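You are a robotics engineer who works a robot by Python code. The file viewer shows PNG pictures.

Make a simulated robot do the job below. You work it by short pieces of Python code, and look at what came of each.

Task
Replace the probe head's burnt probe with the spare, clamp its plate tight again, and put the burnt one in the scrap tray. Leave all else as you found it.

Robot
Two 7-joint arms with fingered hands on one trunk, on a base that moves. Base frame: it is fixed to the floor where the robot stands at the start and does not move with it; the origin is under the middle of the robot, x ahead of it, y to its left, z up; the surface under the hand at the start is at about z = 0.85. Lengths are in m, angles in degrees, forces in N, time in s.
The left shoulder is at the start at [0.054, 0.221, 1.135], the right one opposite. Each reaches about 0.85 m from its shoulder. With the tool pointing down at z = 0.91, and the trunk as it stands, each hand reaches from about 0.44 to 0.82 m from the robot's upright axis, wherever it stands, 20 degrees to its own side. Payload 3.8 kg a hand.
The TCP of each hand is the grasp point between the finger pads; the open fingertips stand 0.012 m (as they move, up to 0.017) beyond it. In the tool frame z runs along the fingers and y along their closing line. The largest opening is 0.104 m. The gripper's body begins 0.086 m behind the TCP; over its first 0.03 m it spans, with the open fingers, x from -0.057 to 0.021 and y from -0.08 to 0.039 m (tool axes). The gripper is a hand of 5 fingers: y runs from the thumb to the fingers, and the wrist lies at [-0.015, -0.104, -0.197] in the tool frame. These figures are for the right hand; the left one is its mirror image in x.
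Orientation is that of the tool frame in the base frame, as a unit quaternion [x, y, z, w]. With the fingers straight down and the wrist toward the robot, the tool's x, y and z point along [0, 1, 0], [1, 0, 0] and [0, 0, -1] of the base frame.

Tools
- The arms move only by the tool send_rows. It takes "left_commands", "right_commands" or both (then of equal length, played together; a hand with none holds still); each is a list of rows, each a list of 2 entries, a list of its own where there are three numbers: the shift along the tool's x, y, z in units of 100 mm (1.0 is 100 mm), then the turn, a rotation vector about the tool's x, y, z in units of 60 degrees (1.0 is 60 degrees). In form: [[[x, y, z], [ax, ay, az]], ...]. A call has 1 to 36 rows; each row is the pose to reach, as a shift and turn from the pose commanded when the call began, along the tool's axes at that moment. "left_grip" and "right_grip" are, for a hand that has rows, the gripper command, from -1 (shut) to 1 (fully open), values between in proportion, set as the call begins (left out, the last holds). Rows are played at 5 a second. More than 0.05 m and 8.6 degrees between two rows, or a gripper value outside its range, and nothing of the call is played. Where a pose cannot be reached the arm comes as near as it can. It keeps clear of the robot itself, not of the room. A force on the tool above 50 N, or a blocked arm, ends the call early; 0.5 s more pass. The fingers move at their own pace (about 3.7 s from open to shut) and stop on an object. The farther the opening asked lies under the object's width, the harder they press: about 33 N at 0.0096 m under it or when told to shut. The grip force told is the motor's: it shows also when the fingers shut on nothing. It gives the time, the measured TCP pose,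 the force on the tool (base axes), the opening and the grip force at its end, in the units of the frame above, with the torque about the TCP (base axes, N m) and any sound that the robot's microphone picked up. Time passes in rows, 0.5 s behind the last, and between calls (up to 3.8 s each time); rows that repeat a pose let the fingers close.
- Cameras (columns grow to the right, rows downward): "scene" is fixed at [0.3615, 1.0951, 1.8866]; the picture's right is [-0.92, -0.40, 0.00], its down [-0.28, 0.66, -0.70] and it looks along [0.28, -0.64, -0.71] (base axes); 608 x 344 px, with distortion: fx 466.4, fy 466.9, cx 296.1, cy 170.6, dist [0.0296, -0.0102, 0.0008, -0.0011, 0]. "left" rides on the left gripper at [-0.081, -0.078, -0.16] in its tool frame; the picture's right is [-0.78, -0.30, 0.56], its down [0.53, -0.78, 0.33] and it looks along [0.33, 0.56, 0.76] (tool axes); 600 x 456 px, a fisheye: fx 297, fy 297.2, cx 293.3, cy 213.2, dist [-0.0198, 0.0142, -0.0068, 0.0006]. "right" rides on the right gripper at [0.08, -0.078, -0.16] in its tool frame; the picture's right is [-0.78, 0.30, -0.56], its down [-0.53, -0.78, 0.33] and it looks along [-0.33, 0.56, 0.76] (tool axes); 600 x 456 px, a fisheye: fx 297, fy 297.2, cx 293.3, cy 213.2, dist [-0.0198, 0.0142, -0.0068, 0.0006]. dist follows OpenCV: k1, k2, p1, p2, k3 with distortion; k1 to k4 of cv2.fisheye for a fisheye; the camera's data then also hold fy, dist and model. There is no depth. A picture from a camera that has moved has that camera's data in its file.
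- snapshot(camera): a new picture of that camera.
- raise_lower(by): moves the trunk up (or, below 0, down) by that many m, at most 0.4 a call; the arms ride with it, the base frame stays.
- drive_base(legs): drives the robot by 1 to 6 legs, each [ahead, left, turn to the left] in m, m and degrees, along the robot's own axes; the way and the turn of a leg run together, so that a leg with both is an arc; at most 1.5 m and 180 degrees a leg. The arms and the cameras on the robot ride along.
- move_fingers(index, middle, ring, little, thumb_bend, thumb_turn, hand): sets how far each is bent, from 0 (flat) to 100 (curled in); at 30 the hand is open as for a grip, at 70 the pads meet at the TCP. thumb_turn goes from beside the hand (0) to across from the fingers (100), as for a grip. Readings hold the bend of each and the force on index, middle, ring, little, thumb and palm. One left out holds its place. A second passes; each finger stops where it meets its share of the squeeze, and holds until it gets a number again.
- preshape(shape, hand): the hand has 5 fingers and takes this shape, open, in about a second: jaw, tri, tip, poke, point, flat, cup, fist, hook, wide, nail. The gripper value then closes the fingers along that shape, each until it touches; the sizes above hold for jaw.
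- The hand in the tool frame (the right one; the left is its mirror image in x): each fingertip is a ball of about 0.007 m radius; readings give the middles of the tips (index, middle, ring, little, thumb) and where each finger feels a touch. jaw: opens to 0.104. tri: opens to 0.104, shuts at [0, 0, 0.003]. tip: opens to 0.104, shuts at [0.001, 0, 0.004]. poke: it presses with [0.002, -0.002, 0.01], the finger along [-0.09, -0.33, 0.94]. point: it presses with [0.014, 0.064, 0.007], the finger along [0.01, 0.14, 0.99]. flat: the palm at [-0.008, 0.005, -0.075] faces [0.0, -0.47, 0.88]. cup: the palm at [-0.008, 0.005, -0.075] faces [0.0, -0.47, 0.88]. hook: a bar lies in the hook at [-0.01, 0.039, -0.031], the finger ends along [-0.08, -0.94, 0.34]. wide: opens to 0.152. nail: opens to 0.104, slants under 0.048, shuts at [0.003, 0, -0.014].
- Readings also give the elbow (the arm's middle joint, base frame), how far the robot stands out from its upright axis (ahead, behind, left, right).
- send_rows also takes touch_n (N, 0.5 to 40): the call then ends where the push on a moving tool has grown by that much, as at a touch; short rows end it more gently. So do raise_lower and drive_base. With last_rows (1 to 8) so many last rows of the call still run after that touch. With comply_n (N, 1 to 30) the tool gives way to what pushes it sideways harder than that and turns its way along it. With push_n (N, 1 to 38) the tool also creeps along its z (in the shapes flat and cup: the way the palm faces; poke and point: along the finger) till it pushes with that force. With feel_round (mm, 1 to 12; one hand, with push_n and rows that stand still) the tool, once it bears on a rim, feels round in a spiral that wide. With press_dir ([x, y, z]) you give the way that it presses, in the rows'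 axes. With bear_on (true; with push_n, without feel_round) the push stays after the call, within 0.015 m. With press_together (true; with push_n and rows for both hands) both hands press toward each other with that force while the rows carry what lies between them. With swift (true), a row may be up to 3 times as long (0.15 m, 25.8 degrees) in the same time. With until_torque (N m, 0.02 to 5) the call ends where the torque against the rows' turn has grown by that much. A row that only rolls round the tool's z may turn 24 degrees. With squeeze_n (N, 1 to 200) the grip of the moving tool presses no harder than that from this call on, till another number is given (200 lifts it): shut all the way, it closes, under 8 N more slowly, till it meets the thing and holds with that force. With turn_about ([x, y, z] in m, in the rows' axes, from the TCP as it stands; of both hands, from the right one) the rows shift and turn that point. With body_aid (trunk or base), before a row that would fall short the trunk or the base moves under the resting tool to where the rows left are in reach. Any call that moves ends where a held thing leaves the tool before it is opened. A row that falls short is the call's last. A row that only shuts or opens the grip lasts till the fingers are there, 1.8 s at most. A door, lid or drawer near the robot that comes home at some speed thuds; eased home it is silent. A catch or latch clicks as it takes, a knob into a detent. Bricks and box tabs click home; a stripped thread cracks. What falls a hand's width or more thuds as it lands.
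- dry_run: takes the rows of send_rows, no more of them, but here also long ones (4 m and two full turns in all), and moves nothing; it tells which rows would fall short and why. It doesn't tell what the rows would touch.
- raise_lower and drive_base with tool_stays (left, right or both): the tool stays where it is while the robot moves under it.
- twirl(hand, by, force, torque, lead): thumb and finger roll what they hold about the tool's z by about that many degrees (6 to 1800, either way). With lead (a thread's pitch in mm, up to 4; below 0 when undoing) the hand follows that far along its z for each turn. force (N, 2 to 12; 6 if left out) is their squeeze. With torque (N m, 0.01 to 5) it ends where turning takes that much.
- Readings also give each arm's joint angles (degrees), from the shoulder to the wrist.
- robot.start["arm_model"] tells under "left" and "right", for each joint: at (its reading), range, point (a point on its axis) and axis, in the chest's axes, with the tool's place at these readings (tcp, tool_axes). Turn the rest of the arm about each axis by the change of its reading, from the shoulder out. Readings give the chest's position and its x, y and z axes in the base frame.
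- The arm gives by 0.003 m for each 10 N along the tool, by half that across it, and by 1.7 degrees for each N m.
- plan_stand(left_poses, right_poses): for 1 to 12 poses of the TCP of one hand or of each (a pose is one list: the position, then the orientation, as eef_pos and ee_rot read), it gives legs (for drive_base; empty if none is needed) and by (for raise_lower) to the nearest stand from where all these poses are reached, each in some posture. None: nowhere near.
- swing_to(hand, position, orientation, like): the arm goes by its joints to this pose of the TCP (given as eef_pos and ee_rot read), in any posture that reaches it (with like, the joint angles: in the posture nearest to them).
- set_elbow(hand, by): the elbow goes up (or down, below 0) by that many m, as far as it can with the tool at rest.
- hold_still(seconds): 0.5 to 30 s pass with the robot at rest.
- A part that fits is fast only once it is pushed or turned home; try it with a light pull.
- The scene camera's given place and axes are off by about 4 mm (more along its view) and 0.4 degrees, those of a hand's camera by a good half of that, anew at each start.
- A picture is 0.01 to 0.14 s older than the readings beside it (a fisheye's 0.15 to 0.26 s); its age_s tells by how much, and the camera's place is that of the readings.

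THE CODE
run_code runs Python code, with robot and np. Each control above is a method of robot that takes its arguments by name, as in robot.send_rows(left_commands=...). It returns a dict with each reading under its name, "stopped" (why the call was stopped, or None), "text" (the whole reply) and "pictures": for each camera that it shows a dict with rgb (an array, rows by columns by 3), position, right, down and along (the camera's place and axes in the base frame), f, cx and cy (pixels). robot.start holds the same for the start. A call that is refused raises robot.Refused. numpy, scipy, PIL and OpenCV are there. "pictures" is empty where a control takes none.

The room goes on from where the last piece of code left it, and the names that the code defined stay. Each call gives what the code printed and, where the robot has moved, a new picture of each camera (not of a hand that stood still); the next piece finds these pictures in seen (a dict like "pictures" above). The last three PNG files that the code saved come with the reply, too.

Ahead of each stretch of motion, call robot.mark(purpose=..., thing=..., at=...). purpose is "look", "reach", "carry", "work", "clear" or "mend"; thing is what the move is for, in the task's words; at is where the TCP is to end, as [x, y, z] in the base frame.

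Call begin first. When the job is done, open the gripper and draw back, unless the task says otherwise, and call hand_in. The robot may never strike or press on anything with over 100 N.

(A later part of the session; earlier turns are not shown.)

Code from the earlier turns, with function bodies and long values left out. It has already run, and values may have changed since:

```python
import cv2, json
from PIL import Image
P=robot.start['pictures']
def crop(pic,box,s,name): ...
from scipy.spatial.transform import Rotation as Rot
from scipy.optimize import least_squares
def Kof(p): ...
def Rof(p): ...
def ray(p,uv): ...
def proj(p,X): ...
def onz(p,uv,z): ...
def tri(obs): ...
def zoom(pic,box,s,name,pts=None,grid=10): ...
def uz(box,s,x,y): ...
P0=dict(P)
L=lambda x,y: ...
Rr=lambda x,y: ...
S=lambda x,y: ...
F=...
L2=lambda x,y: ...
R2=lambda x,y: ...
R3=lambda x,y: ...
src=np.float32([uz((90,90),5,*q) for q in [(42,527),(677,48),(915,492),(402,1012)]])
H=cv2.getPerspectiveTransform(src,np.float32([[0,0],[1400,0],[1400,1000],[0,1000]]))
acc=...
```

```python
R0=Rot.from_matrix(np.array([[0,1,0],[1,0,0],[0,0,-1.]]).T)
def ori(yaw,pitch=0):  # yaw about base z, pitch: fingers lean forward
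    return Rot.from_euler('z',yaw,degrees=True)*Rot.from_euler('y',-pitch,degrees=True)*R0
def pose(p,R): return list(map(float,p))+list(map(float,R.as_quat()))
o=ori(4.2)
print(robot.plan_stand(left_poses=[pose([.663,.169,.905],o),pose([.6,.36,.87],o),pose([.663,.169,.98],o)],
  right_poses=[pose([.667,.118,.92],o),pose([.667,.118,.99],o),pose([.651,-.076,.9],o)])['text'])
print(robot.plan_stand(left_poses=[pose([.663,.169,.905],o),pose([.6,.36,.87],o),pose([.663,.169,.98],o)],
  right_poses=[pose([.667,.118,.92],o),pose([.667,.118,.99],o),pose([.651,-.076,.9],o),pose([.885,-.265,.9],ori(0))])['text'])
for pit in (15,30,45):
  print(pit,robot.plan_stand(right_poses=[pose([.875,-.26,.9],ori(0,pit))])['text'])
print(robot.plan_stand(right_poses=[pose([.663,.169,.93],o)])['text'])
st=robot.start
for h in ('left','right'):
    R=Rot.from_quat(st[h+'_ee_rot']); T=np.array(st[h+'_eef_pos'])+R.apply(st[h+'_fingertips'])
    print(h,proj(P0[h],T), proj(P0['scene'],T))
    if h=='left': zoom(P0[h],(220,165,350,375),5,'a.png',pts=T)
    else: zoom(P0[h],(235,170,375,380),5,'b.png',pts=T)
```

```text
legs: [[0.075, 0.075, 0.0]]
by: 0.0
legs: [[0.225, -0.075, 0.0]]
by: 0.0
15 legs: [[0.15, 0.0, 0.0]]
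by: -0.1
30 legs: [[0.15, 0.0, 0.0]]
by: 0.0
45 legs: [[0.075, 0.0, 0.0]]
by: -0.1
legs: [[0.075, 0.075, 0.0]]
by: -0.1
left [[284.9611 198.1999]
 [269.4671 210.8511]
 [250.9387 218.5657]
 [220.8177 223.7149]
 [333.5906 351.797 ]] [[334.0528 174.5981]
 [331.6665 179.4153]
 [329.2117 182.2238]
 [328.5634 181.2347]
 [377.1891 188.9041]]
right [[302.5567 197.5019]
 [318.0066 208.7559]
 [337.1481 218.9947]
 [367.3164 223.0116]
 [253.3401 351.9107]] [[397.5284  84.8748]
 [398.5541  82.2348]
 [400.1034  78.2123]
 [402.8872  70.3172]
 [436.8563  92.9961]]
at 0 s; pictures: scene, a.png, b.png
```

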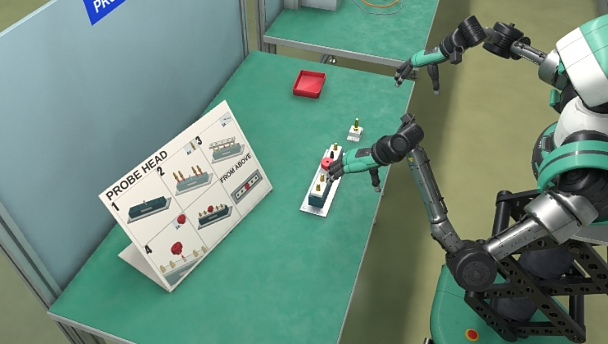

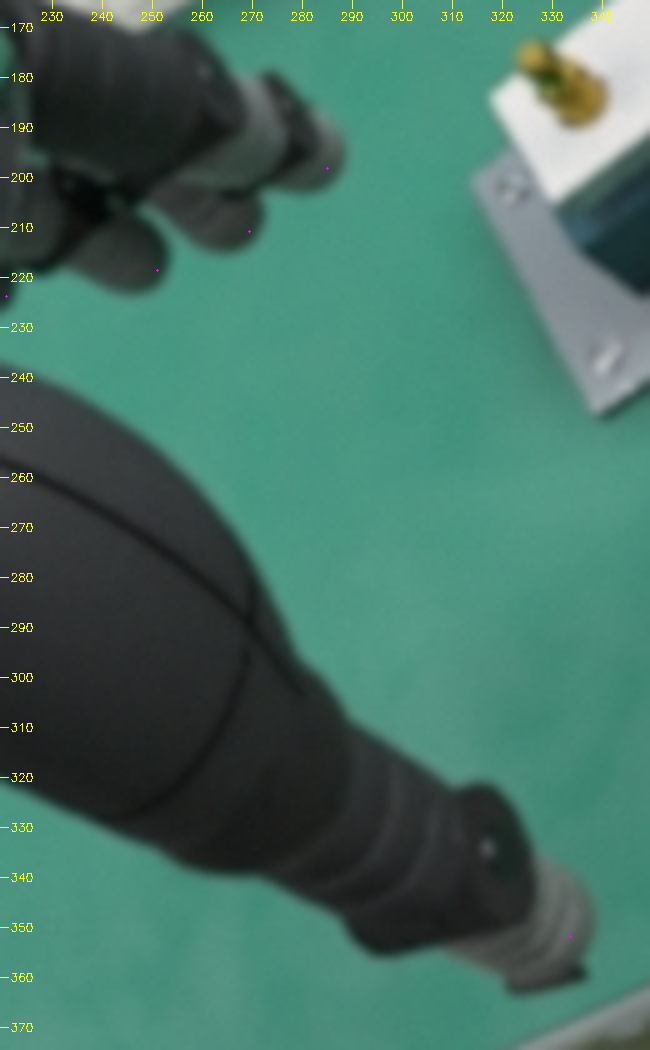

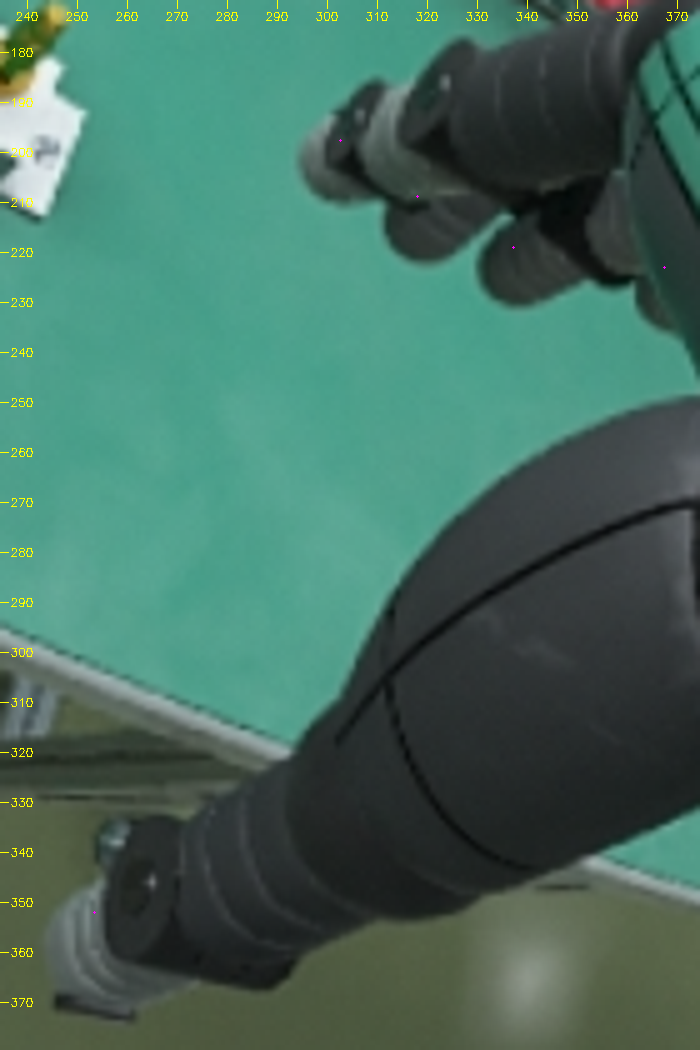

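```python
AM=robot.start['arm_model']
def fk(h,q):
    m=AM[h]; R=np.eye(3); t=np.zeros(3); pts=[]
    for i in range(7):
        a=np.array(m['axis'][i]); a/=np.linalg.norm(a); p=np.array(m['point'][i])
        pts.append(R@p+t)
        Ri=cv2.Rodrigues(a*np.radians(q[i]-m['at'][i]))[0]
        t=R@(p-Ri@p)+t; R=R@Ri
    return R@np.array(m['tcp'])+t, R@np.array(m['tool_axes']).T, pts
C0=np.array(st['chest position']); CA=np.array(st['chest axes']).T
def ik(h,p,R,base=(0,0,0),dz=0,q0=None):
    Rz=Rot.from_euler('z',base[2],degrees=True).as_matrix(); A=Rz@CA; c=Rz@C0+[base[0],base[1],dz]
    pc=A.T@(np.array(p)-c); Rc=A.T@R.as_matrix(); rg=np.array(AM[h]['range']); mid=rg.mean(1); hw=(rg[:,1]-rg[:,0])/2
    q0=np.array(AM[h]['at'] if q0 is None else q0)
    def f(q):
        a,b,_=fk(h,q); return np.r_[(a-pc)*1000,cv2.Rodrigues(b@Rc.T)[0].ravel()*200,((q-mid)/hw)**5]
    s=least_squares(f,q0,bounds=(rg[:,0],rg[:,1]),max_nfev=150)
    return np.round(s.x), round(np.linalg.norm(s.fun[:6]),1), round(np.min(hw-abs(s.x-mid))), np.round(A@fk(h,s.x)[2][3]+c,2)
for base in [(0.15,0.0,0),(0.15,0.05,0),(0.17,0.03,0)]:
    print(base)
    for n,h,p,R in [('nut','left',[.663,.169,.93],ori(4)),('nut-30','left',[.663,.169,.93],ori(-30)),('nut+30','left',[.663,.169,.93],ori(35)),('plup','left',[.663,.169,.98],ori(4)),('aside','left',[.62,.40,.97],ori(4)),
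       ('Rnut','right',[.663,.169,.93],ori(30)),('p3','right',[.667,.118,.92],ori(4)),('p3 30','right',[.667,.118,.92],ori(30)),('p3up 30','right',[.667,.118,.98],ori(30)),('sp','right',[.651,-.076,.9],ori(30)),('spup','right',[.651,-.076,.98],ori(30)),('tray','right',[.89,-.265,.88],ori(0)),('trayup','right',[.89,-.265,.95],ori(0))]:
        print('  ',n,*ik(h,p,R,base))
for q in [(158,420),(130,388),(40,335)]: print(onz(P0['right'],q,0.2),onz(P0['right'],q,0.35))
```

```text
(0.15, 0.0, 0)
   nut [ 76.  56. -66. 121.  48. -84.  65.] 0.0 23 [0.38 0.45 1.07]
   nut-30 [ 42.  40. -22. 117.  51. -88.   9.] 0.0 27 [0.35 0.4  0.95]
   nut+30 [ 111.   46. -105.  116.   59.  -91.  106.] 0.0 24 [0.42 0.41 1.18]
   plup [ 95.  58. -78. 121.  59. -83.  67.] 0.0 23 [0.38 0.45 1.13]
   aside [  9.  64.  19. 120.  60. -85.  22.] 0.0 24 [0.23 0.49 1.02]
   Rnut [ 105.    4.  -97.   85. -115.   62. -120.] 0.0 27 [ 0.5  -0.21  1.16]
   p3 [ 106.    6. -100.   91. -120.   76.  -93.] 0.0 29 [ 0.5  -0.22  1.17]
   p3 30 [  93.   14.  -87.   94. -125.   69. -126.] 0.0 37 [ 0.49 -0.26  1.11]
   p3up 30 [ 111.   14.  -96.   93. -109.   63. -123.] 0.0 37 [ 0.49 -0.26  1.19]
   sp [ 103.   51. -101.  117. -118.   54. -133.] 0.0 27 [ 0.41 -0.43  1.14]
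   spup [ 112.   51.  -97.  117. -105.   60. -137.] 0.0 27 [ 0.41 -0.43  1.18]
   tray [  98.   32. -100.   50.  -99.   46. -155.] 0.0 17 [ 0.47 -0.35  1.12]
   trayup [ 104.   33.  -98.   52.  -97.   54. -157.] 0.0 15 [ 0.46 -0.36  1.15]
(0.15, 0.05, 0)
   nut [ 89.  49. -81. 119.  50. -84.  74.] 0.0 25 [0.42 0.47 1.1 ]
   nut-30 [ 50.  40. -35. 117.  50. -85.  19.] 0.0 27 [0.38 0.45 0.97]
   nut+30 [ 112.   37. -105.  113.   62.  -93.  111.] 0.0 22 [0.45 0.42 1.18]
   plup [107.  49. -91. 119.  61. -81.  76.] 0.0 25 [0.42 0.47 1.16]
   aside [ 19.  59.   9. 125.  54. -91.  28.] 0.0 19 [0.26 0.52 1.  ]
   Rnut [ 107.   14. -100.   94. -115.   60. -119.] 0.0 37 [ 0.49 -0.21  1.17]
   p3 [ 107.   16. -101.   99. -121.   75.  -93.] 0.0 39 [ 0.49 -0.22  1.17]
   p3 30 [ 100.   24.  -94.  101. -120.   63. -124.] 0.0 43 [ 0.48 -0.26  1.14]
   p3up 30 [ 111.   23.  -96.  101. -109.   63. -126.] 0.0 43 [ 0.48 -0.26  1.19]
   sp [ 104.   59. -102.  119. -114.   51. -141.] 0.0 25 [ 0.38 -0.41  1.14]
   spup [ 111.   60.  -96.  119. -102.   59. -145.] 0.0 25 [ 0.37 -0.41  1.17]
   tray [  96.   35.  -97.   46.  -95.   46. -165.] 0.0 7 [ 0.46 -0.31  1.12]
   trayup [ 103.   36.  -96.   48.  -94.   53. -165.] 0.0 7 [ 0.46 -0.32  1.15]
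(0.17, 0.03, 0)
   nut [ 87.  55. -79. 125.  50. -84.  74.] 0.0 19 [0.41 0.47 1.1 ]
   nut-30 [ 47.  45. -32. 122.  53. -84.  19.] 0.0 22 [0.38 0.45 0.98]
   nut+30 [ 112.   42. -105.  119.   61.  -94.  112.] 0.0 21 [0.46 0.43 1.18]
   plup [110.  55. -95. 124.  62. -80.  76.] 0.0 20 [0.41 0.47 1.17]
   aside [  1.  68.  24. 127.  61. -83.  30.] 0.0 17 [0.24 0.53 1.03]
   Rnut [  96.   11.  -89.   95. -124.   70. -121.] 0.0 34 [ 0.52 -0.22  1.12]
   p3 [ 107.   12. -101.  100. -121.   77.  -90.] 0.0 35 [ 0.51 -0.23  1.17]
   p3 30 [  93.   21.  -87.  103. -125.   70. -123.] 0.0 39 [ 0.51 -0.27  1.11]
   p3up 30 [ 109.   21.  -94.  102. -111.   66. -122.] 0.0 42 [ 0.5  -0.27  1.18]
   sp [  95.   59.  -93.  123. -119.   57. -137.] 0.0 21 [ 0.4  -0.42  1.12]
   spup [ 108.   58.  -92.  123. -106.   62. -140.] 0.0 21 [ 0.4  -0.42  1.16]
   tray [  99.   39. -101.   58. -100.   46. -155.] 0.0 17 [ 0.47 -0.35  1.13]
   trayup [ 105.   40.  -99.   59.  -98.   53. -156.] 0.0 16 [ 0.47 -0.36  1.15]
[ 0.1545 -0.2865  0.2   ] [ 0.1915 -0.2482  0.35  ]
[ 0.2228 -0.1605  0.2   ] [ 0.2499 -0.1406  0.35  ]
[0.2243 0.1769 0.2   ] [0.2511 0.1475 0.35  ]
at 0 s; pictures: none, as the robot has not moved
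```

```python
robot.mark(purpose='reach',thing="the plate's clamp nut",at=[0.663,0.169,0.93])
r=robot.drive_base(legs=[[0.16,0.02,0]])
print(r['text'])
cur=r
def snap(*cams):
    global cur
    out={}
    for c in cams:
        s=robot.snapshot(camera=c); p=s['pictures'][c]
        if c!='scene':
            src=s if c+'_eef_pos' in s else cur
            p['tcp']=np.array(src[c+'_eef_pos']); p['rot']=Rot.from_quat(src[c+'_ee_rot'])
        p['cam']=c; out[c]=p
    return out
P1=snap('left','right','scene')
print(robot.snapshot(camera='left')['text'])
```

```text
clock: 2.4
left_eef_pos: [0.7084, 0.3013, 1.0114]
left_ee_rot: [0.707, 0.707, -0.001, 0.0]
left_contact_force: [0.1, -0.5, 0.5]
left_ft_torque: [0.03, 0.03, -0.03]
left_width: 0.1037
left_grip_force: 0.2
left_shape: jaw
left_bend: [30.0, 30.0, 30.0, 30.0, 30.0, 97.0]
left_finger forces: [0.1, 0.1, 0.0, 0.1, 0.1, 0.0]
left_fingertips: [[-0.0056, 0.0584, 0.0029], [0.0116, 0.0586, 0.0046], [0.0275, 0.0597, 0.0001], [0.0428, 0.0568, -0.0198], [-0.0006, -0.0596, 0.0019]]
left_joint angles: [49.5, 35.6, -8.6, 110.7, 37.3, -105.4, 19.3]
left_elbow: [0.393, 0.4073, 0.9742]
right_eef_pos: [0.6474, -0.084, 1.068]
right_ee_rot: [0.707, 0.707, 0.0, -0.001]
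right_contact_force: [0.7, 0.5, -0.4]
right_ft_torque: [0.01, -0.01, 0.0]
right_width: 0.1037
right_grip_force: 0.0
right_shape: jaw
right_bend: [30.0, 30.0, 30.0, 30.0, 30.0, 97.0]
right_finger forces: [0.1, 0.1, 0.0, 0.0, 0.0, 0.0]
right_fingertips: [[0.0056, 0.0578, 0.0026], [-0.0106, 0.0587, 0.0037], [-0.0281, 0.059, 0.0003], [-0.0433, 0.0575, -0.019], [0.0003, -0.0588, 0.0023]]
right_joint angles: [89.8, 41.6, -57.0, 119.1, -119.8, 104.0, -116.2]
right_elbow: [0.4478, -0.3721, 1.1143]
trunk travel left (down, up): [-0.214, 0.242]
robot x, y, heading: [0.1624, 0.017, -0.2]
stands out: [0.623, 0.331, 0.462, 0.468]
chest position: [0.1773, 0.0202, 1.1417]
chest axes: [[0.9879, 0.0, -0.1551], [0.0, 1.0, -0.0001], [0.1551, 0.0001, 0.9879]]
taken
at 2 s; pictures: scene, right, left
```

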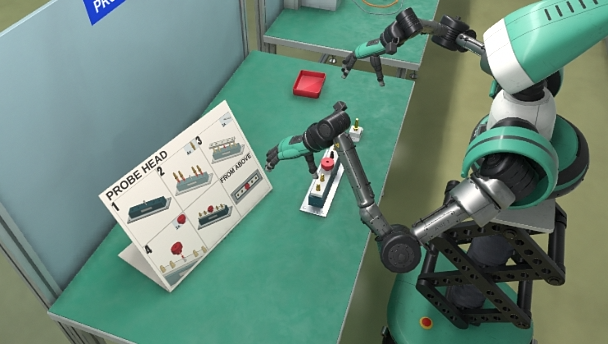

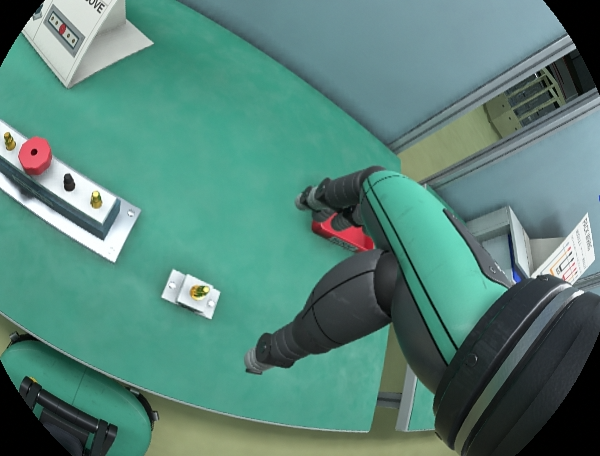

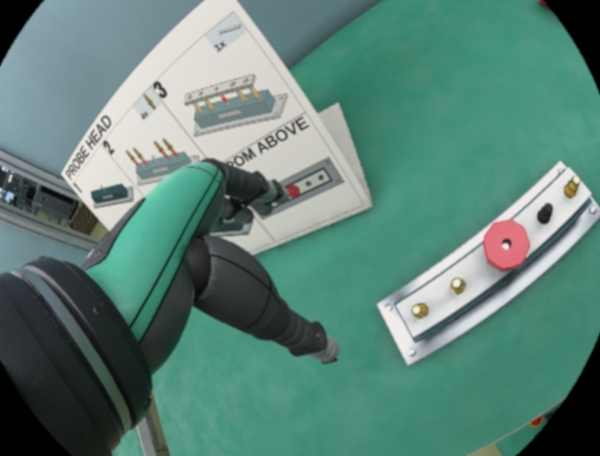

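```python
for c in ('left','right'):
    P0[c]['tcp']=np.array(st[c+'_eef_pos']); P0[c]['rot']=Rot.from_quat(st[c+'_ee_rot'])
for c in P0: P0[c]['cam']=c
zoom(P1['left'],(370,150,600,370),5,'a.png')
zoom(P1['right'],(0,120,230,330),5,'b.png')
zoom(P1['scene'],(290,110,370,225),9,'c.png')
for PP in (P0,P1):
  for c in ('left','right'):
    p=PP[c]; print(c,p['rot'].inv().apply(p['position']-p['tcp']), p['rot'].inv().apply(p['along']),p['rot'].inv().apply(p['right']))
```

```text
left [-0.0806 -0.0785 -0.1622] [0.3358 0.556  0.7603] [-0.7753 -0.2952  0.5584]
right [ 0.0793 -0.0773 -0.1595] [-0.3347  0.5551  0.7615] [-0.7748  0.2979 -0.5577]
left [-0.0783 -0.0773 -0.1608] [0.3349 0.5558 0.7609] [-0.7758 -0.2956  0.5573]
right [ 0.0798 -0.0783 -0.1593] [-0.3352  0.5573  0.7596] [-0.7745  0.2961 -0.559 ]
at 2 s; pictures: a.png, b.png, c.png
```

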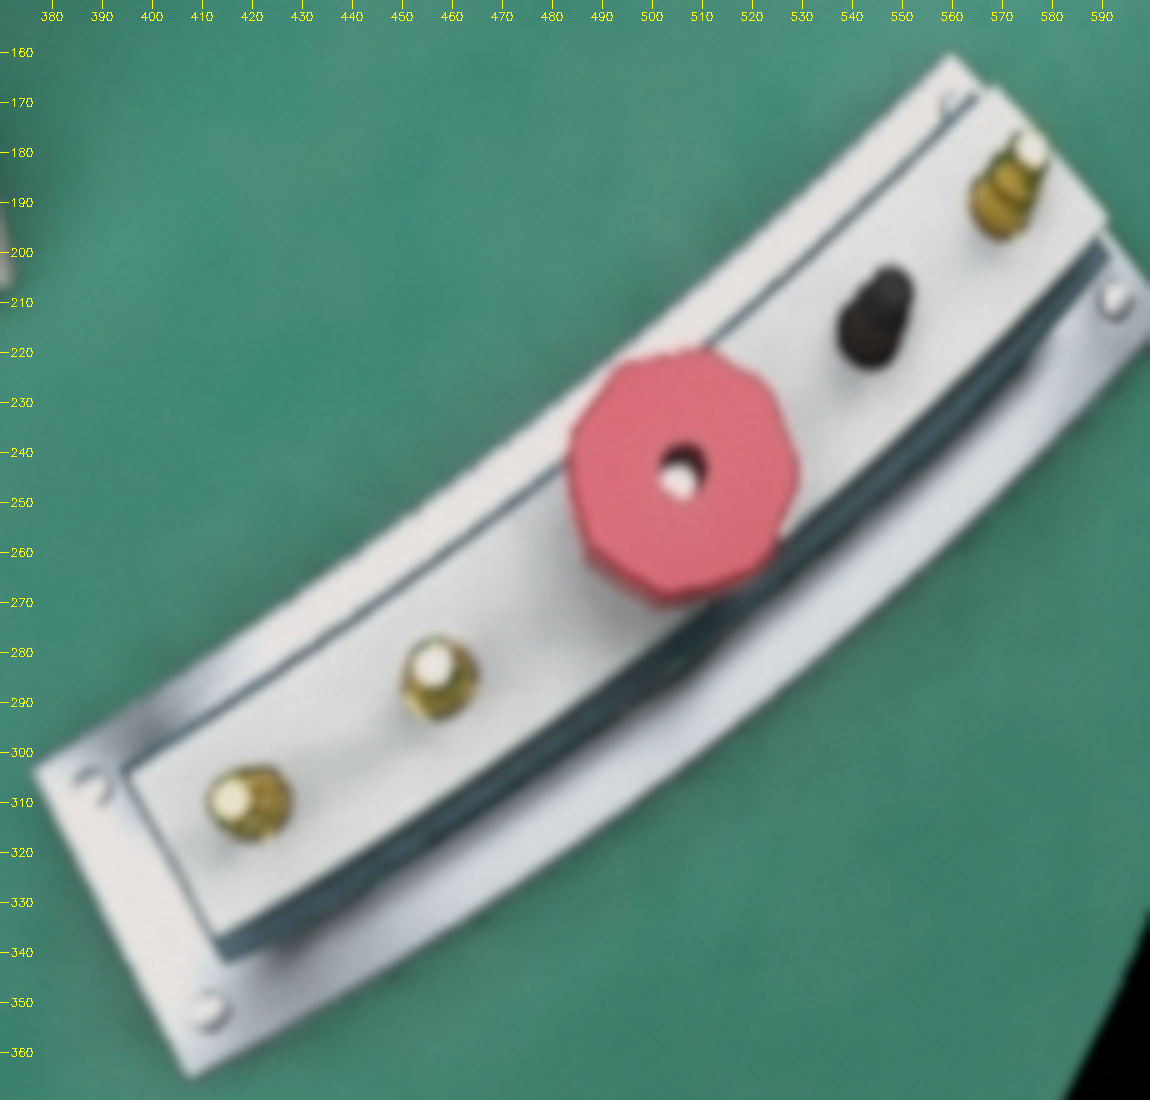

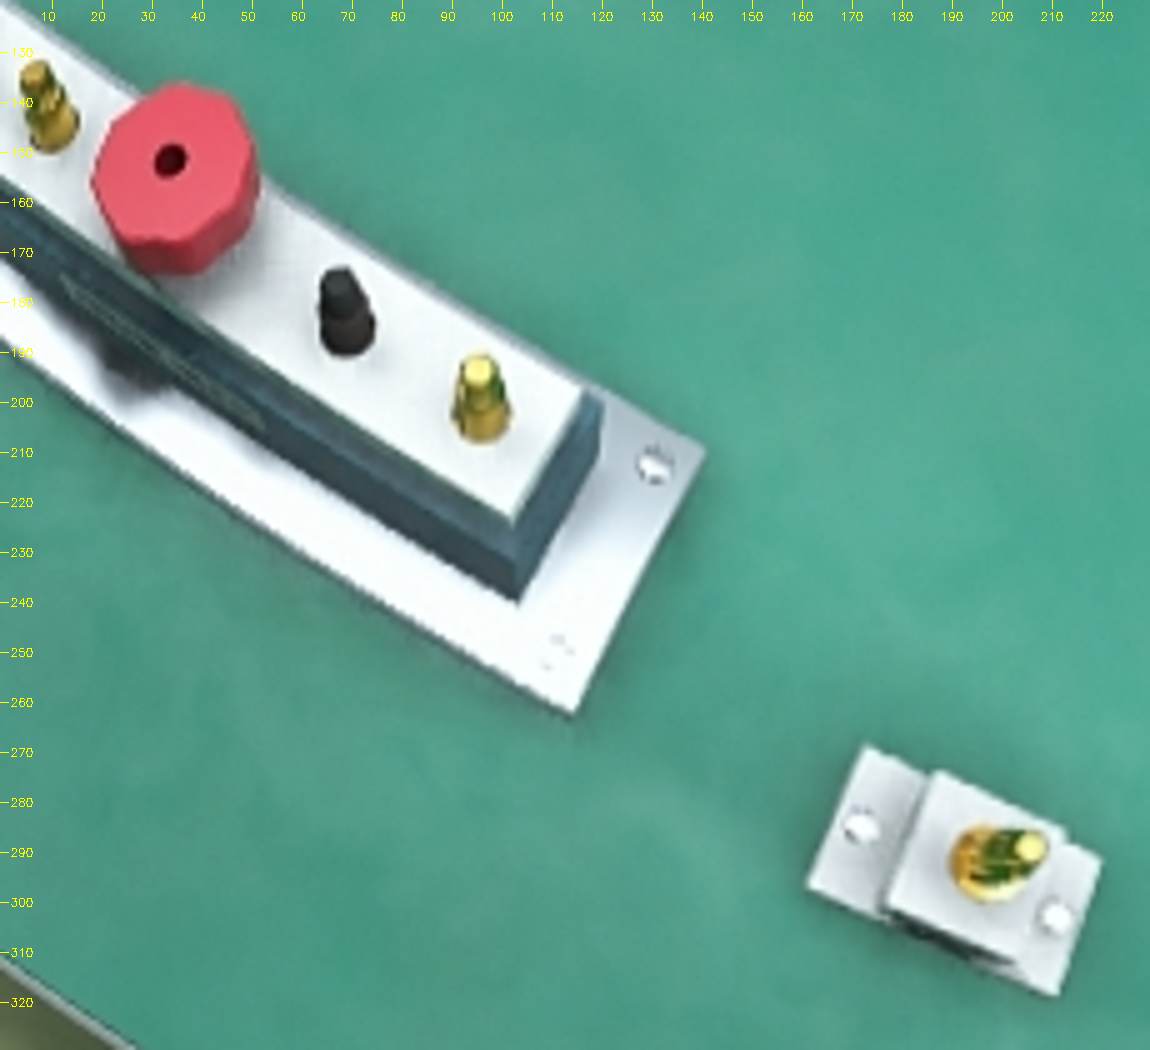

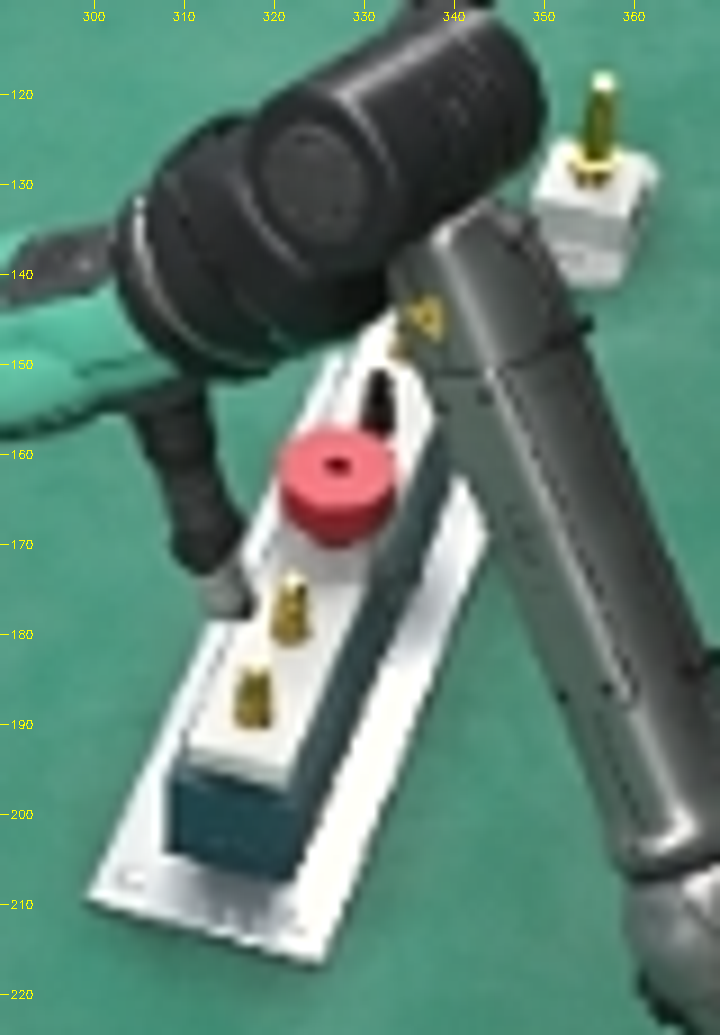

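```python
L1=lambda x,y:(P1['left'],np.array(uz((370,150),5,x,y)))
R1=lambda x,y:(P1['right'],np.array(uz((0,120),5,x,y)))
add={'nut':[L1(683,470),R1(170,160)],'p1':[L1(231,800)],'p2':[L1(433,666),R1(35,75)],'p3':[L1(892,287),R1(340,284)],'p4':[L1(1031,149),R1(478,371)],
'plNL':[L1(217,938)],'plFL':[L1(129,775)],'plNR':[L1(1109,216),R1(508,516)],'plFR':[L1(994,85),R1(582,386)],
'bNL':[L1(189,1078)],'bFL':[L1(33,771)],'bFR':[L1(950,52),R1(707,451)],'bNR':[R1(574,712)],'sNL':[L1(208,1011)],'sNR':[L1(1114,299),R1(552,652)],
'sp':[R1(1029,847)],'hNL':[R1(888,903)],'hFL':[R1(936,769)],'hNR':[R1(1022,962)],'hbNL':[R1(806,885)],'hbFL':[R1(866,743)],'hbNR':[R1(1058,997)]}
for k in add: F[k]+=add[k]
F['hFL']=[o for o in F['hFL']]
# nominal mounts
MN={}
for c,s in (('right',1),('left',-1)):
    M=np.array([[-0.775,s*0.296,-s*0.558],[-s*0.5355,-0.777,0.332],[-s*0.335,0.556,0.7606]]); u,_,vt=np.linalg.svd(M)
    MN[c]=dict(P0[c],position=np.array([s*0.0797,-0.078,-0.1603]),right=(u@vt)[0],down=(u@vt)[1],along=(u@vt)[2])
TIP={'right':[(np.array(a),np.array(b)) for a,b in [([.006,.0587,.003],(302.7,202)),([-.011,.0588,.004],(319.7,213.6)),([-.028,.0596,0],(338.5,222.3)),([0,-.0595,.002],(255.3,358.7))]],
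 'left':[(np.array(a),np.array(b)) for a,b in [([-.006,.0587,.003],(280.3,194.8)),([.011,.0588,.004],(264,206.7)),([.028,.0596,0],(245.3,215.2)),([0,-.0595,.002],(327.3,347.8))]]}
def adj(p,d):
    R=Rof(p); Rn=cv2.Rodrigues(np.array(d[3:6],float))[0]@R
    return dict(p,position=p['position']+R.T@d[:3],right=Rn[0],down=Rn[1],along=Rn[2])
CI={'left':0,'right':1,'scene':2}
def BA(F,sv=0.0004,verbose=True):
    global CAL,PT,VD
    keys=list(F); views={}
    for k in keys:
        for p,uv in F[k]: views[id(p)]=p
    vid=[i for i in views if views[i]['cam']!='scene']
    x0=np.r_[np.zeros(18+6*len(vid)),np.concatenate([tri(F[k])[0] for k in keys])]
    ob={i:([j for j,k in enumerate(keys) for p,uv in F[k] if id(p)==i],np.array([uv for k in keys for p,uv in F[k] if id(p)==i])) for i in views}
    def f(x):
        cal=x[:18].reshape(3,6); vd=x[18:18+6*len(vid)].reshape(-1,6); X=x[18+6*len(vid):].reshape(-1,3); res=[]
        for i,p in views.items():
            d=cal[CI[p['cam']]]+(vd[vid.index(i)] if i in vid else 0)
            res.append(((proj(adj(p,d),X[ob[i][0]])-ob[i][1])/0.35).ravel())
        for c in TIP:
            res.append(((proj(adj(MN[c],cal[CI[c]]),[a for a,b in TIP[c]])-[b for a,b in TIP[c]])/1.2).ravel())
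        res.append((cal/np.array([[.0025]*3+[.004]*3]*2+[[.005]*3+[.007]*3])).ravel())
        res.append((vd/np.array([sv]*3+[.001]*3)).ravel())
        return np.concatenate(res)
    s=least_squares(f,x0,loss='soft_l1',f_scale=2,x_scale=0.001)
    CAL=s.x[:18].reshape(3,6); VD=dict(zip(vid,s.x[18:18+6*len(vid)].reshape(-1,6))); PT=dict(zip(keys,s.x[18+6*len(vid):].reshape(-1,3)))
    sd=np.sqrt(np.diag(np.linalg.inv(s.jac.T@s.jac)))[18+6*len(vid):].reshape(-1,3)
    print('rms',np.sqrt(np.mean(s.fun**2))); print(CAL)
    if verbose:
        print(np.array(list(VD.values())))
        for k,e in zip(keys,sd): print(k,PT[k],e)
def cal(p): return adj(p,CAL[CI[p['cam']]]+VD.get(id(p),0))
BA(F)
```

```text
rms 0.6993138253604468
[[ 0.0023  0.0008 -0.0004  0.0075 -0.0048 -0.0006]
 [-0.0001 -0.004   0.0013  0.0023  0.0023 -0.0035]
 [ 0.0012  0.0011 -0.0004  0.0004  0.0012 -0.0029]]
[[-0.      0.0002  0.0008  0.0006  0.0002  0.001 ]
 [ 0.0001  0.0001  0.0001  0.0002 -0.0004  0.0001]
 [-0.     -0.     -0.0006 -0.     -0.0003 -0.001 ]
 [ 0.0001 -0.0001 -0.0001  0.      0.0003 -0.0003]]
nut [0.6629 0.169  0.9352] [0.0008 0.0006 0.0013]
p1 [0.6569 0.2576 0.9298] [0.0008 0.0007 0.0013]
p2 [0.6594 0.2189 0.93  ] [0.0008 0.0006 0.0013]
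p3 [0.6667 0.1187 0.9293] [0.0008 0.0005 0.0013]
p4 [0.6691 0.0804 0.9303] [0.0008 0.0005 0.0013]
plNL [0.6384 0.2735 0.9065] [0.0008 0.0007 0.0014]
plFL [0.6728 0.2763 0.9061] [0.0009 0.0008 0.0016]
plNR [0.6534 0.0615 0.9069] [0.0008 0.0006 0.0014]
plFR [0.6872 0.064  0.9069] [0.0009 0.0006 0.0014]
bNL [0.6145 0.3009 0.8536] [0.0009 0.0008 0.0016]
bNR [0.6336 0.0316 0.8549] [0.001  0.0006 0.0017]
bFR [0.7108 0.0374 0.855 ] [0.001  0.0007 0.0017]
bFL [0.6919 0.3055 0.8565] [0.001  0.0009 0.0017]
sNL [0.6263 0.292  0.8548] [0.0009 0.0009 0.0017]
sNR [0.6433 0.043  0.8563] [0.0009 0.0006 0.0016]
blkNRtop [0.6487 0.0587 0.8933] [0.0011 0.0006 0.0017]
blkNLtop [0.6325 0.2757 0.893 ] [0.0013 0.001  0.0021]
blkNLbot [0.6338 0.2769 0.8562] [0.0013 0.001  0.0023]
blkNRbot [0.6495 0.0573 0.8563] [0.0011 0.0007 0.0018]
sp [ 0.65   -0.0736  0.9153] [0.001  0.0007 0.0016]
hNL [ 0.6305 -0.0574  0.8718] [0.0009 0.0007 0.0018]
hNR [ 0.6332 -0.0935  0.871 ] [0.001  0.0008 0.0019]
hFL [ 0.6661 -0.0539  0.8727] [0.001  0.0007 0.0018]
hbNL [ 0.6276 -0.0396  0.8516] [0.0009 0.0007 0.0018]
hbNR [ 0.6324 -0.1109  0.8528] [0.001  0.0009 0.002 ]
hbFL [ 0.6677 -0.0373  0.8529] [0.001  0.0007 0.0018]
tFL [ 0.9308 -0.1951  0.8773] [0.0025 0.0016 0.0024]
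tFR [ 0.953  -0.3191  0.8779] [0.003  0.0024 0.0027]
tNL [ 0.8343 -0.2098  0.8789] [0.0023 0.0016 0.0024]
at 2 s; pictures: none, as the robot has not moved
```

```python
HC=np.array([0.6630,0.1689]); HY=4.0
ux=np.array([np.cos(np.radians(HY)),np.sin(np.radians(HY)),0]); uy=np.array([-ux[1],ux[0],0]); ez=np.array([0,0,1.])
def Hd(a,b,z): return np.r_[HC,0]+a*ux+b*uy+z*ez
def circ(c,r,n=40): 
    t=np.linspace(0,2*np.pi,n,endpoint=False); return np.array(c)+r*np.stack([np.cos(t),np.sin(t),0*t],1)
def seg(a,b,n=30): return np.linspace(a,b,n)
def rect(w,l,z): 
    c=[Hd(-w,-l,z),Hd(-w,l,z),Hd(w,l,z),Hd(w,-l,z)]; return np.vstack([seg(c[i],c[(i+1)%4],40 if i%2==0 else 8) for i in range(4)])
pts=np.vstack([circ(Hd(0,0,.9352),.02),circ(Hd(0,0,.9212),.02),circ(Hd(0,0,.9352),.0035,12),rect(.017,.1063,.9067),rect(.017,.1063,.8987),rect(.022,.11,.893)]+[circ(Hd(0,b,z),r,16) for b in (-.089,-.05,.05,.089) for z,r in ((.93,.0033),(.9067,.006))])
zoom(cal(P0['right']),(25,25,195,165),7,'a.png',pts)
zoom(cal(P1['left']),(370,150,600,370),5,'b.png',pts)
s_=PT['sp'][:2]
zoom(cal(P0['right']),(195,155,265,220),12,'c.png',np.vstack([circ(np.r_[s_,z],r,24) for z,r in ((.9153,.0033),(.905,.005),(.883,.009),(.879,.009))]))
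```

```text
at 2 s; pictures: a.png, b.png, c.png
```

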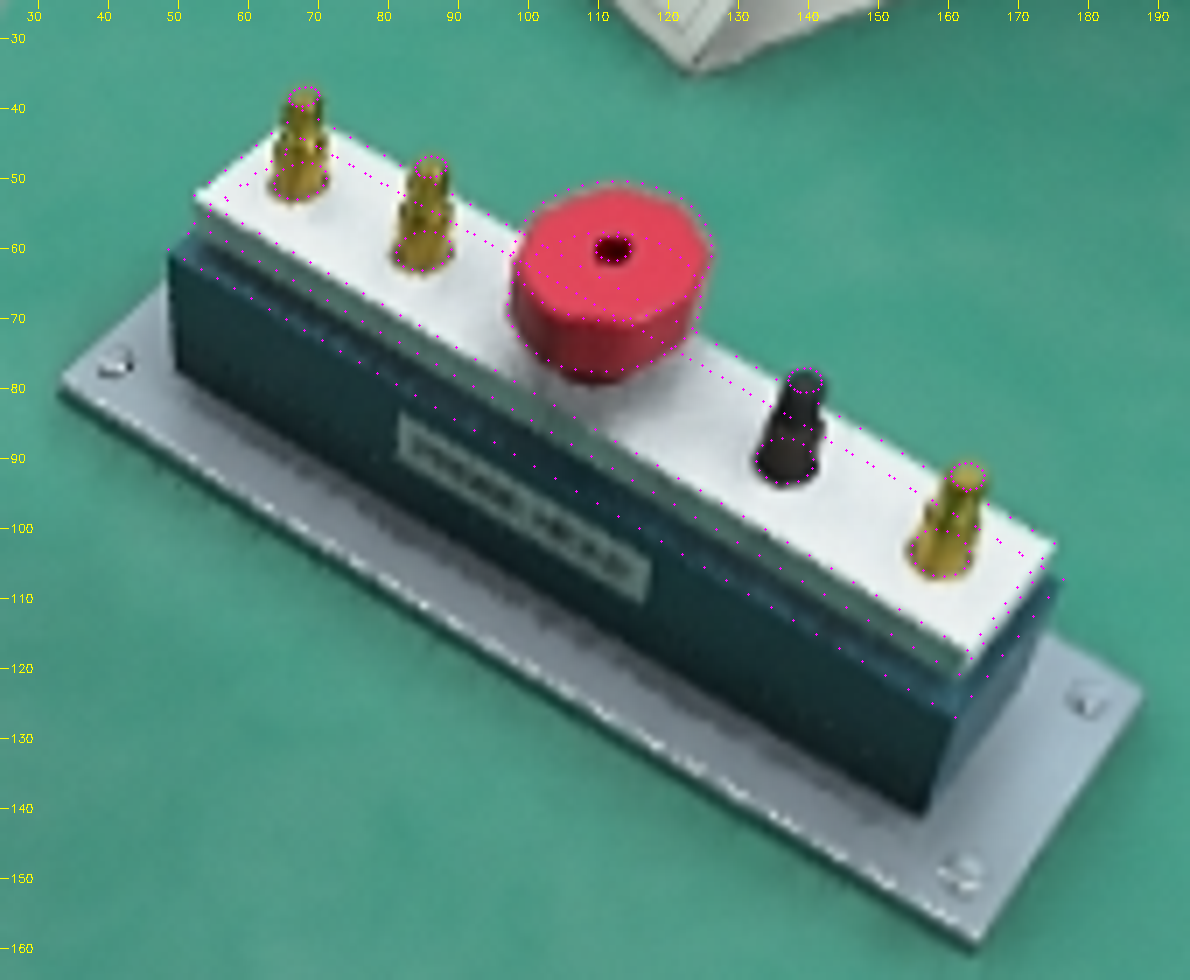

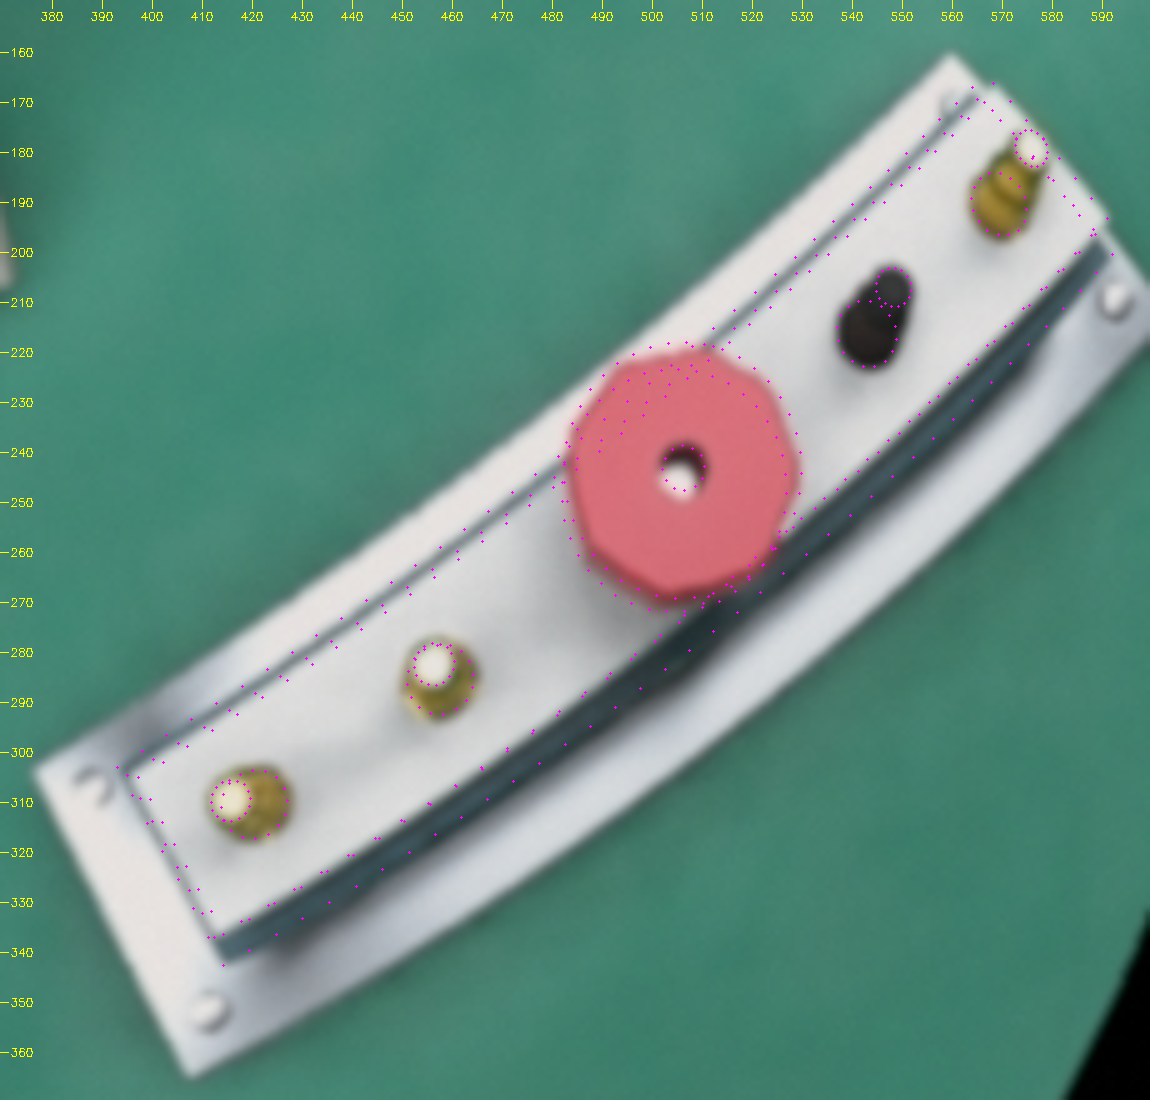

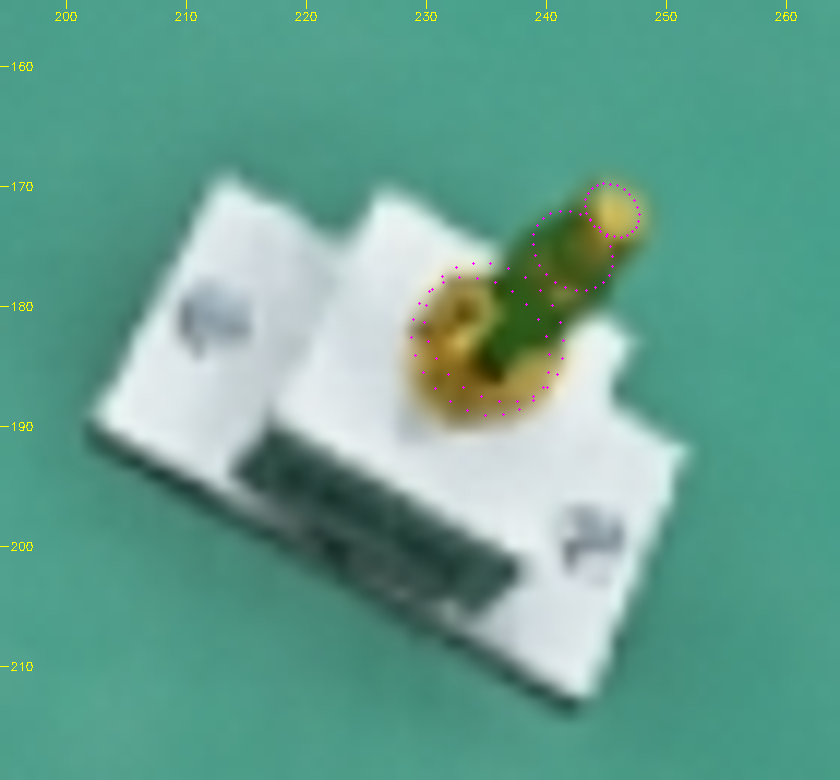

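```python
from scipy.interpolate import CubicSpline, PchipInterpolator
from scipy.spatial.transform import Slerp
CMD={}
def meas(h,r=None):
    r=r or cur; return np.array(r[h+'_eef_pos']),Rot.from_quat(r[h+'_ee_rot'])
def sync(h): CMD[h]=meas(h)
sync('left'); sync('right')
def path(h,wps,R=None,v=0.18,n=None,rad=0.03,w=35):
    p0,Ra=CMD[h]; R=Ra if R is None else R
    W=[p0]+[np.array(q,float) for q in wps]; D=[W[0]]
    for i in range(1,len(W)-1):
        a=W[i-1]-W[i]; b=W[i+1]-W[i]; rr=min(rad,np.linalg.norm(a)/2,np.linalg.norm(b)/2)
        A=W[i]+a/np.linalg.norm(a)*rr; B=W[i]+b/np.linalg.norm(b)*rr
        D+=[(1-t)**2*A+2*t*(1-t)*W[i]+t*t*B for t in np.linspace(0,1,9)]
    D=np.array(D+[W[-1]]); s=np.r_[0,np.cumsum(np.linalg.norm(np.diff(D,axis=0),axis=1)+1e-9)]
    rv=(Ra.inv()*R).as_rotvec()
    if n is None: n=int(max(2,np.ceil(s[-1]/v*5),np.ceil(np.degrees(np.linalg.norm(rv))/w*5*1.3)))
    t=np.arange(1,n+1)/n; u=0.35*t+0.65*(3*t*t-2*t**3)
    Pp=np.stack([np.interp(u*s[-1],s,D[:,k]) for k in range(3)],1)
    return [[list(map(float,Ra.inv().apply(q-p0)*10)),list(map(float,np.degrees(rv*uu)/60))] for q,uu in zip(Pp,u)],(W[-1],R)
def G(wd): return float(np.clip(wd/0.104*2-1,-1,1))
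def show(r,h):
    print('t',r['clock'],'stopped',r['stopped'])
    for k in ('eef_pos','ee_rot','contact_force','ft_torque','width','grip_force','finger forces','fingertips','joint angles'): print(' ',h,k,r.get(h+'_'+k))
    for ln in r['text'].split('\n'):
        if not ln.startswith(('left_','right_','clock','trunk','robot x','stands','chest')) or 'touch' in ln: print('  >',ln)
def go(h,wps,R=None,grip=None,v=0.18,n=None,rad=0.03,hold=0,dry=False,**kw):
    global cur
    rows,end=path(h,wps,R,v,n,rad); rows+=[rows[-1]]*hold
    if dry: print(robot.dry_run(**{h+'_commands':rows})['text']); return
    a={h+'_commands':rows}
    if grip is not None: a[h+'_grip']=grip
    cur=robot.send_rows(**a,**kw)
    if cur['stopped'] or 'push_n' in kw or 'comply_n' in kw: sync(h)
    else: CMD[h]=end
    show(cur,h); print('  cmd',CMD[h][0],'err',meas(h)[0]-CMD[h][0],np.degrees((meas(h)[1]*CMD[h][1].inv()).as_rotvec()))
    return cur
go('left',[Hd(0,0,.962)],ori(4),dry=True)
robot.mark(purpose='reach',thing="the plate's clamp nut",at=[0.663,0.169,0.933])
cur=robot.preshape(shape='tip',hand='left'); show(cur,'left')
go('left',[Hd(0,0.01,1.0),Hd(0,0,.962)],ori(4),grip=G(0.062))
P2=snap('left','right')
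```

```text
every row is in reach
left fingertips at the last pose, as now bent (base frame): [[0.72, 0.169, 0.96], [0.72, 0.186, 0.959], [0.72, 0.203, 0.963], [0.716, 0.217, 0.982], [0.603, 0.166, 0.961]]
t 3.3 stopped None
  left eef_pos [0.7066, 0.3033, 1.0117]
  left ee_rot [0.707, 0.707, 0.0, 0.0]
  left contact_force [-0.8, -0.7, 0.0]
  left ft_torque [-0.01, -0.05, -0.03]
  left width 0.1032
  left grip_force 0.1
  left finger forces [0.1, 0.0, 0.0, 0.0, 0.0, 0.0]
  left fingertips [[-0.0002, 0.0577, 0.0028], [0.009, -0.0029, -0.0458], [0.0247, -0.0066, -0.0525], [0.0372, -0.0094, -0.0554], [-0.0006, -0.0596, 0.0019]]
  left joint angles [49.5, 35.6, -8.6, 110.7, 37.2, -105.4, 19.4]
t 4.8 stopped None
  left eef_pos [0.6623, 0.1705, 0.9613]
  left ee_rot [0.682, 0.731, 0.003, -0.002]
  left contact_force [-0.1, 0.1, 0.4]
  left ft_torque [0.01, -0.03, -0.02]
  left width 0.064
  left grip_force 0.1
  left finger forces [0.0, 0.0, 0.1, 0.0, 0.0, 0.1]
  left fingertips [[0.0004, 0.0376, 0.0038], [0.0088, -0.0027, -0.047], [0.025, -0.0068, -0.0553], [0.0372, -0.0081, -0.0617], [-0.0009, -0.0396, 0.003]]
  left joint angles [52.9, 36.9, -35.0, 123.2, 33.0, -105.3, 49.5]
  > left joints allow a turn about the tool's z of: [220.0, -130.0]
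  cmd [0.663  0.1689 0.962 ] err [-0.0007  0.0016 -0.0007] [ 0.4078 -0.0669 -0.0278]
at 5 s; pictures: scene, left
```

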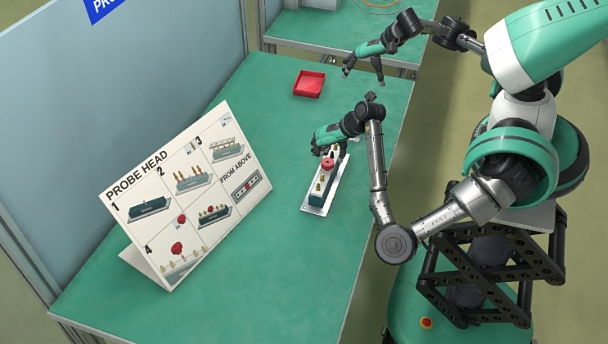

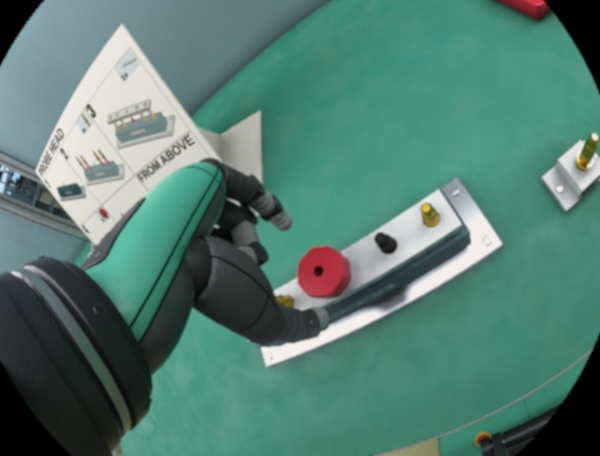

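```python
def tcp_from_cam(p):
    M=Rof(MN[p['cam']]); R=Rof(p).T@M
    return p['position']-R@MN[p['cam']]['position'],Rot.from_matrix(R)
for PP in (P0,P1,P2):
    for c in ('left','right'):
        a,b=tcp_from_cam(PP[c]); print(c,a,PP[c]['tcp'],np.degrees((b*ori(0).inv()).as_rotvec()))
for i in range(3): print(tcp_from_cam(snap('left')['left'])[0])
print(seen['left']['position'],P2['left']['position'])
def tips(h,r=None):
    r=r or cur; p,R=meas(h,r); return p+R.apply(r[h+'_fingertips'])
zoom(cal(P2['left']),(250,165,510,375),5,'a.png',np.vstack([pts,tips('left')]))
zoom(cal(P2['right']),(0,60,160,270),6,'b.png',np.vstack([pts,tips('left')]))
zoom(cal(P2['left']),(530,120,600,220),8,'c.png',[PT[k] for k in ('sp','hNL','hFL','hbNL','hbFL')])
```

```text
left [0.5469 0.2823 1.0137] [0.5474 0.2831 1.0117] [ 0.0193 -0.0178  0.0502]
right [ 0.4863 -0.1039  1.0668] [ 0.4858 -0.1036  1.0677] [0.0689 0.017  0.0647]
left [0.709  0.3026 1.0118] [0.7084 0.3013 1.0114] [-0.1268  0.0858  0.0346]
right [ 0.6473 -0.0839  1.0671] [ 0.6474 -0.084   1.068 ] [0.0336 0.0114 0.0571]
left [0.6655 0.1692 0.9607] [0.6623 0.1705 0.9613] [ 0.2862 -0.1936  3.9209]
right [ 0.6461 -0.0832  1.0662] [ 0.646  -0.0835  1.0673] [0.0235 0.0221 0.0107]
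[0.6655 0.1692 0.9607]
[0.6655 0.1692 0.9607]
[0.6655 0.1692 0.9607]
[0.5926 0.0835 1.1203] [0.5926 0.0835 1.1203]
at 5 s; pictures: a.png, b.png, c.png
```

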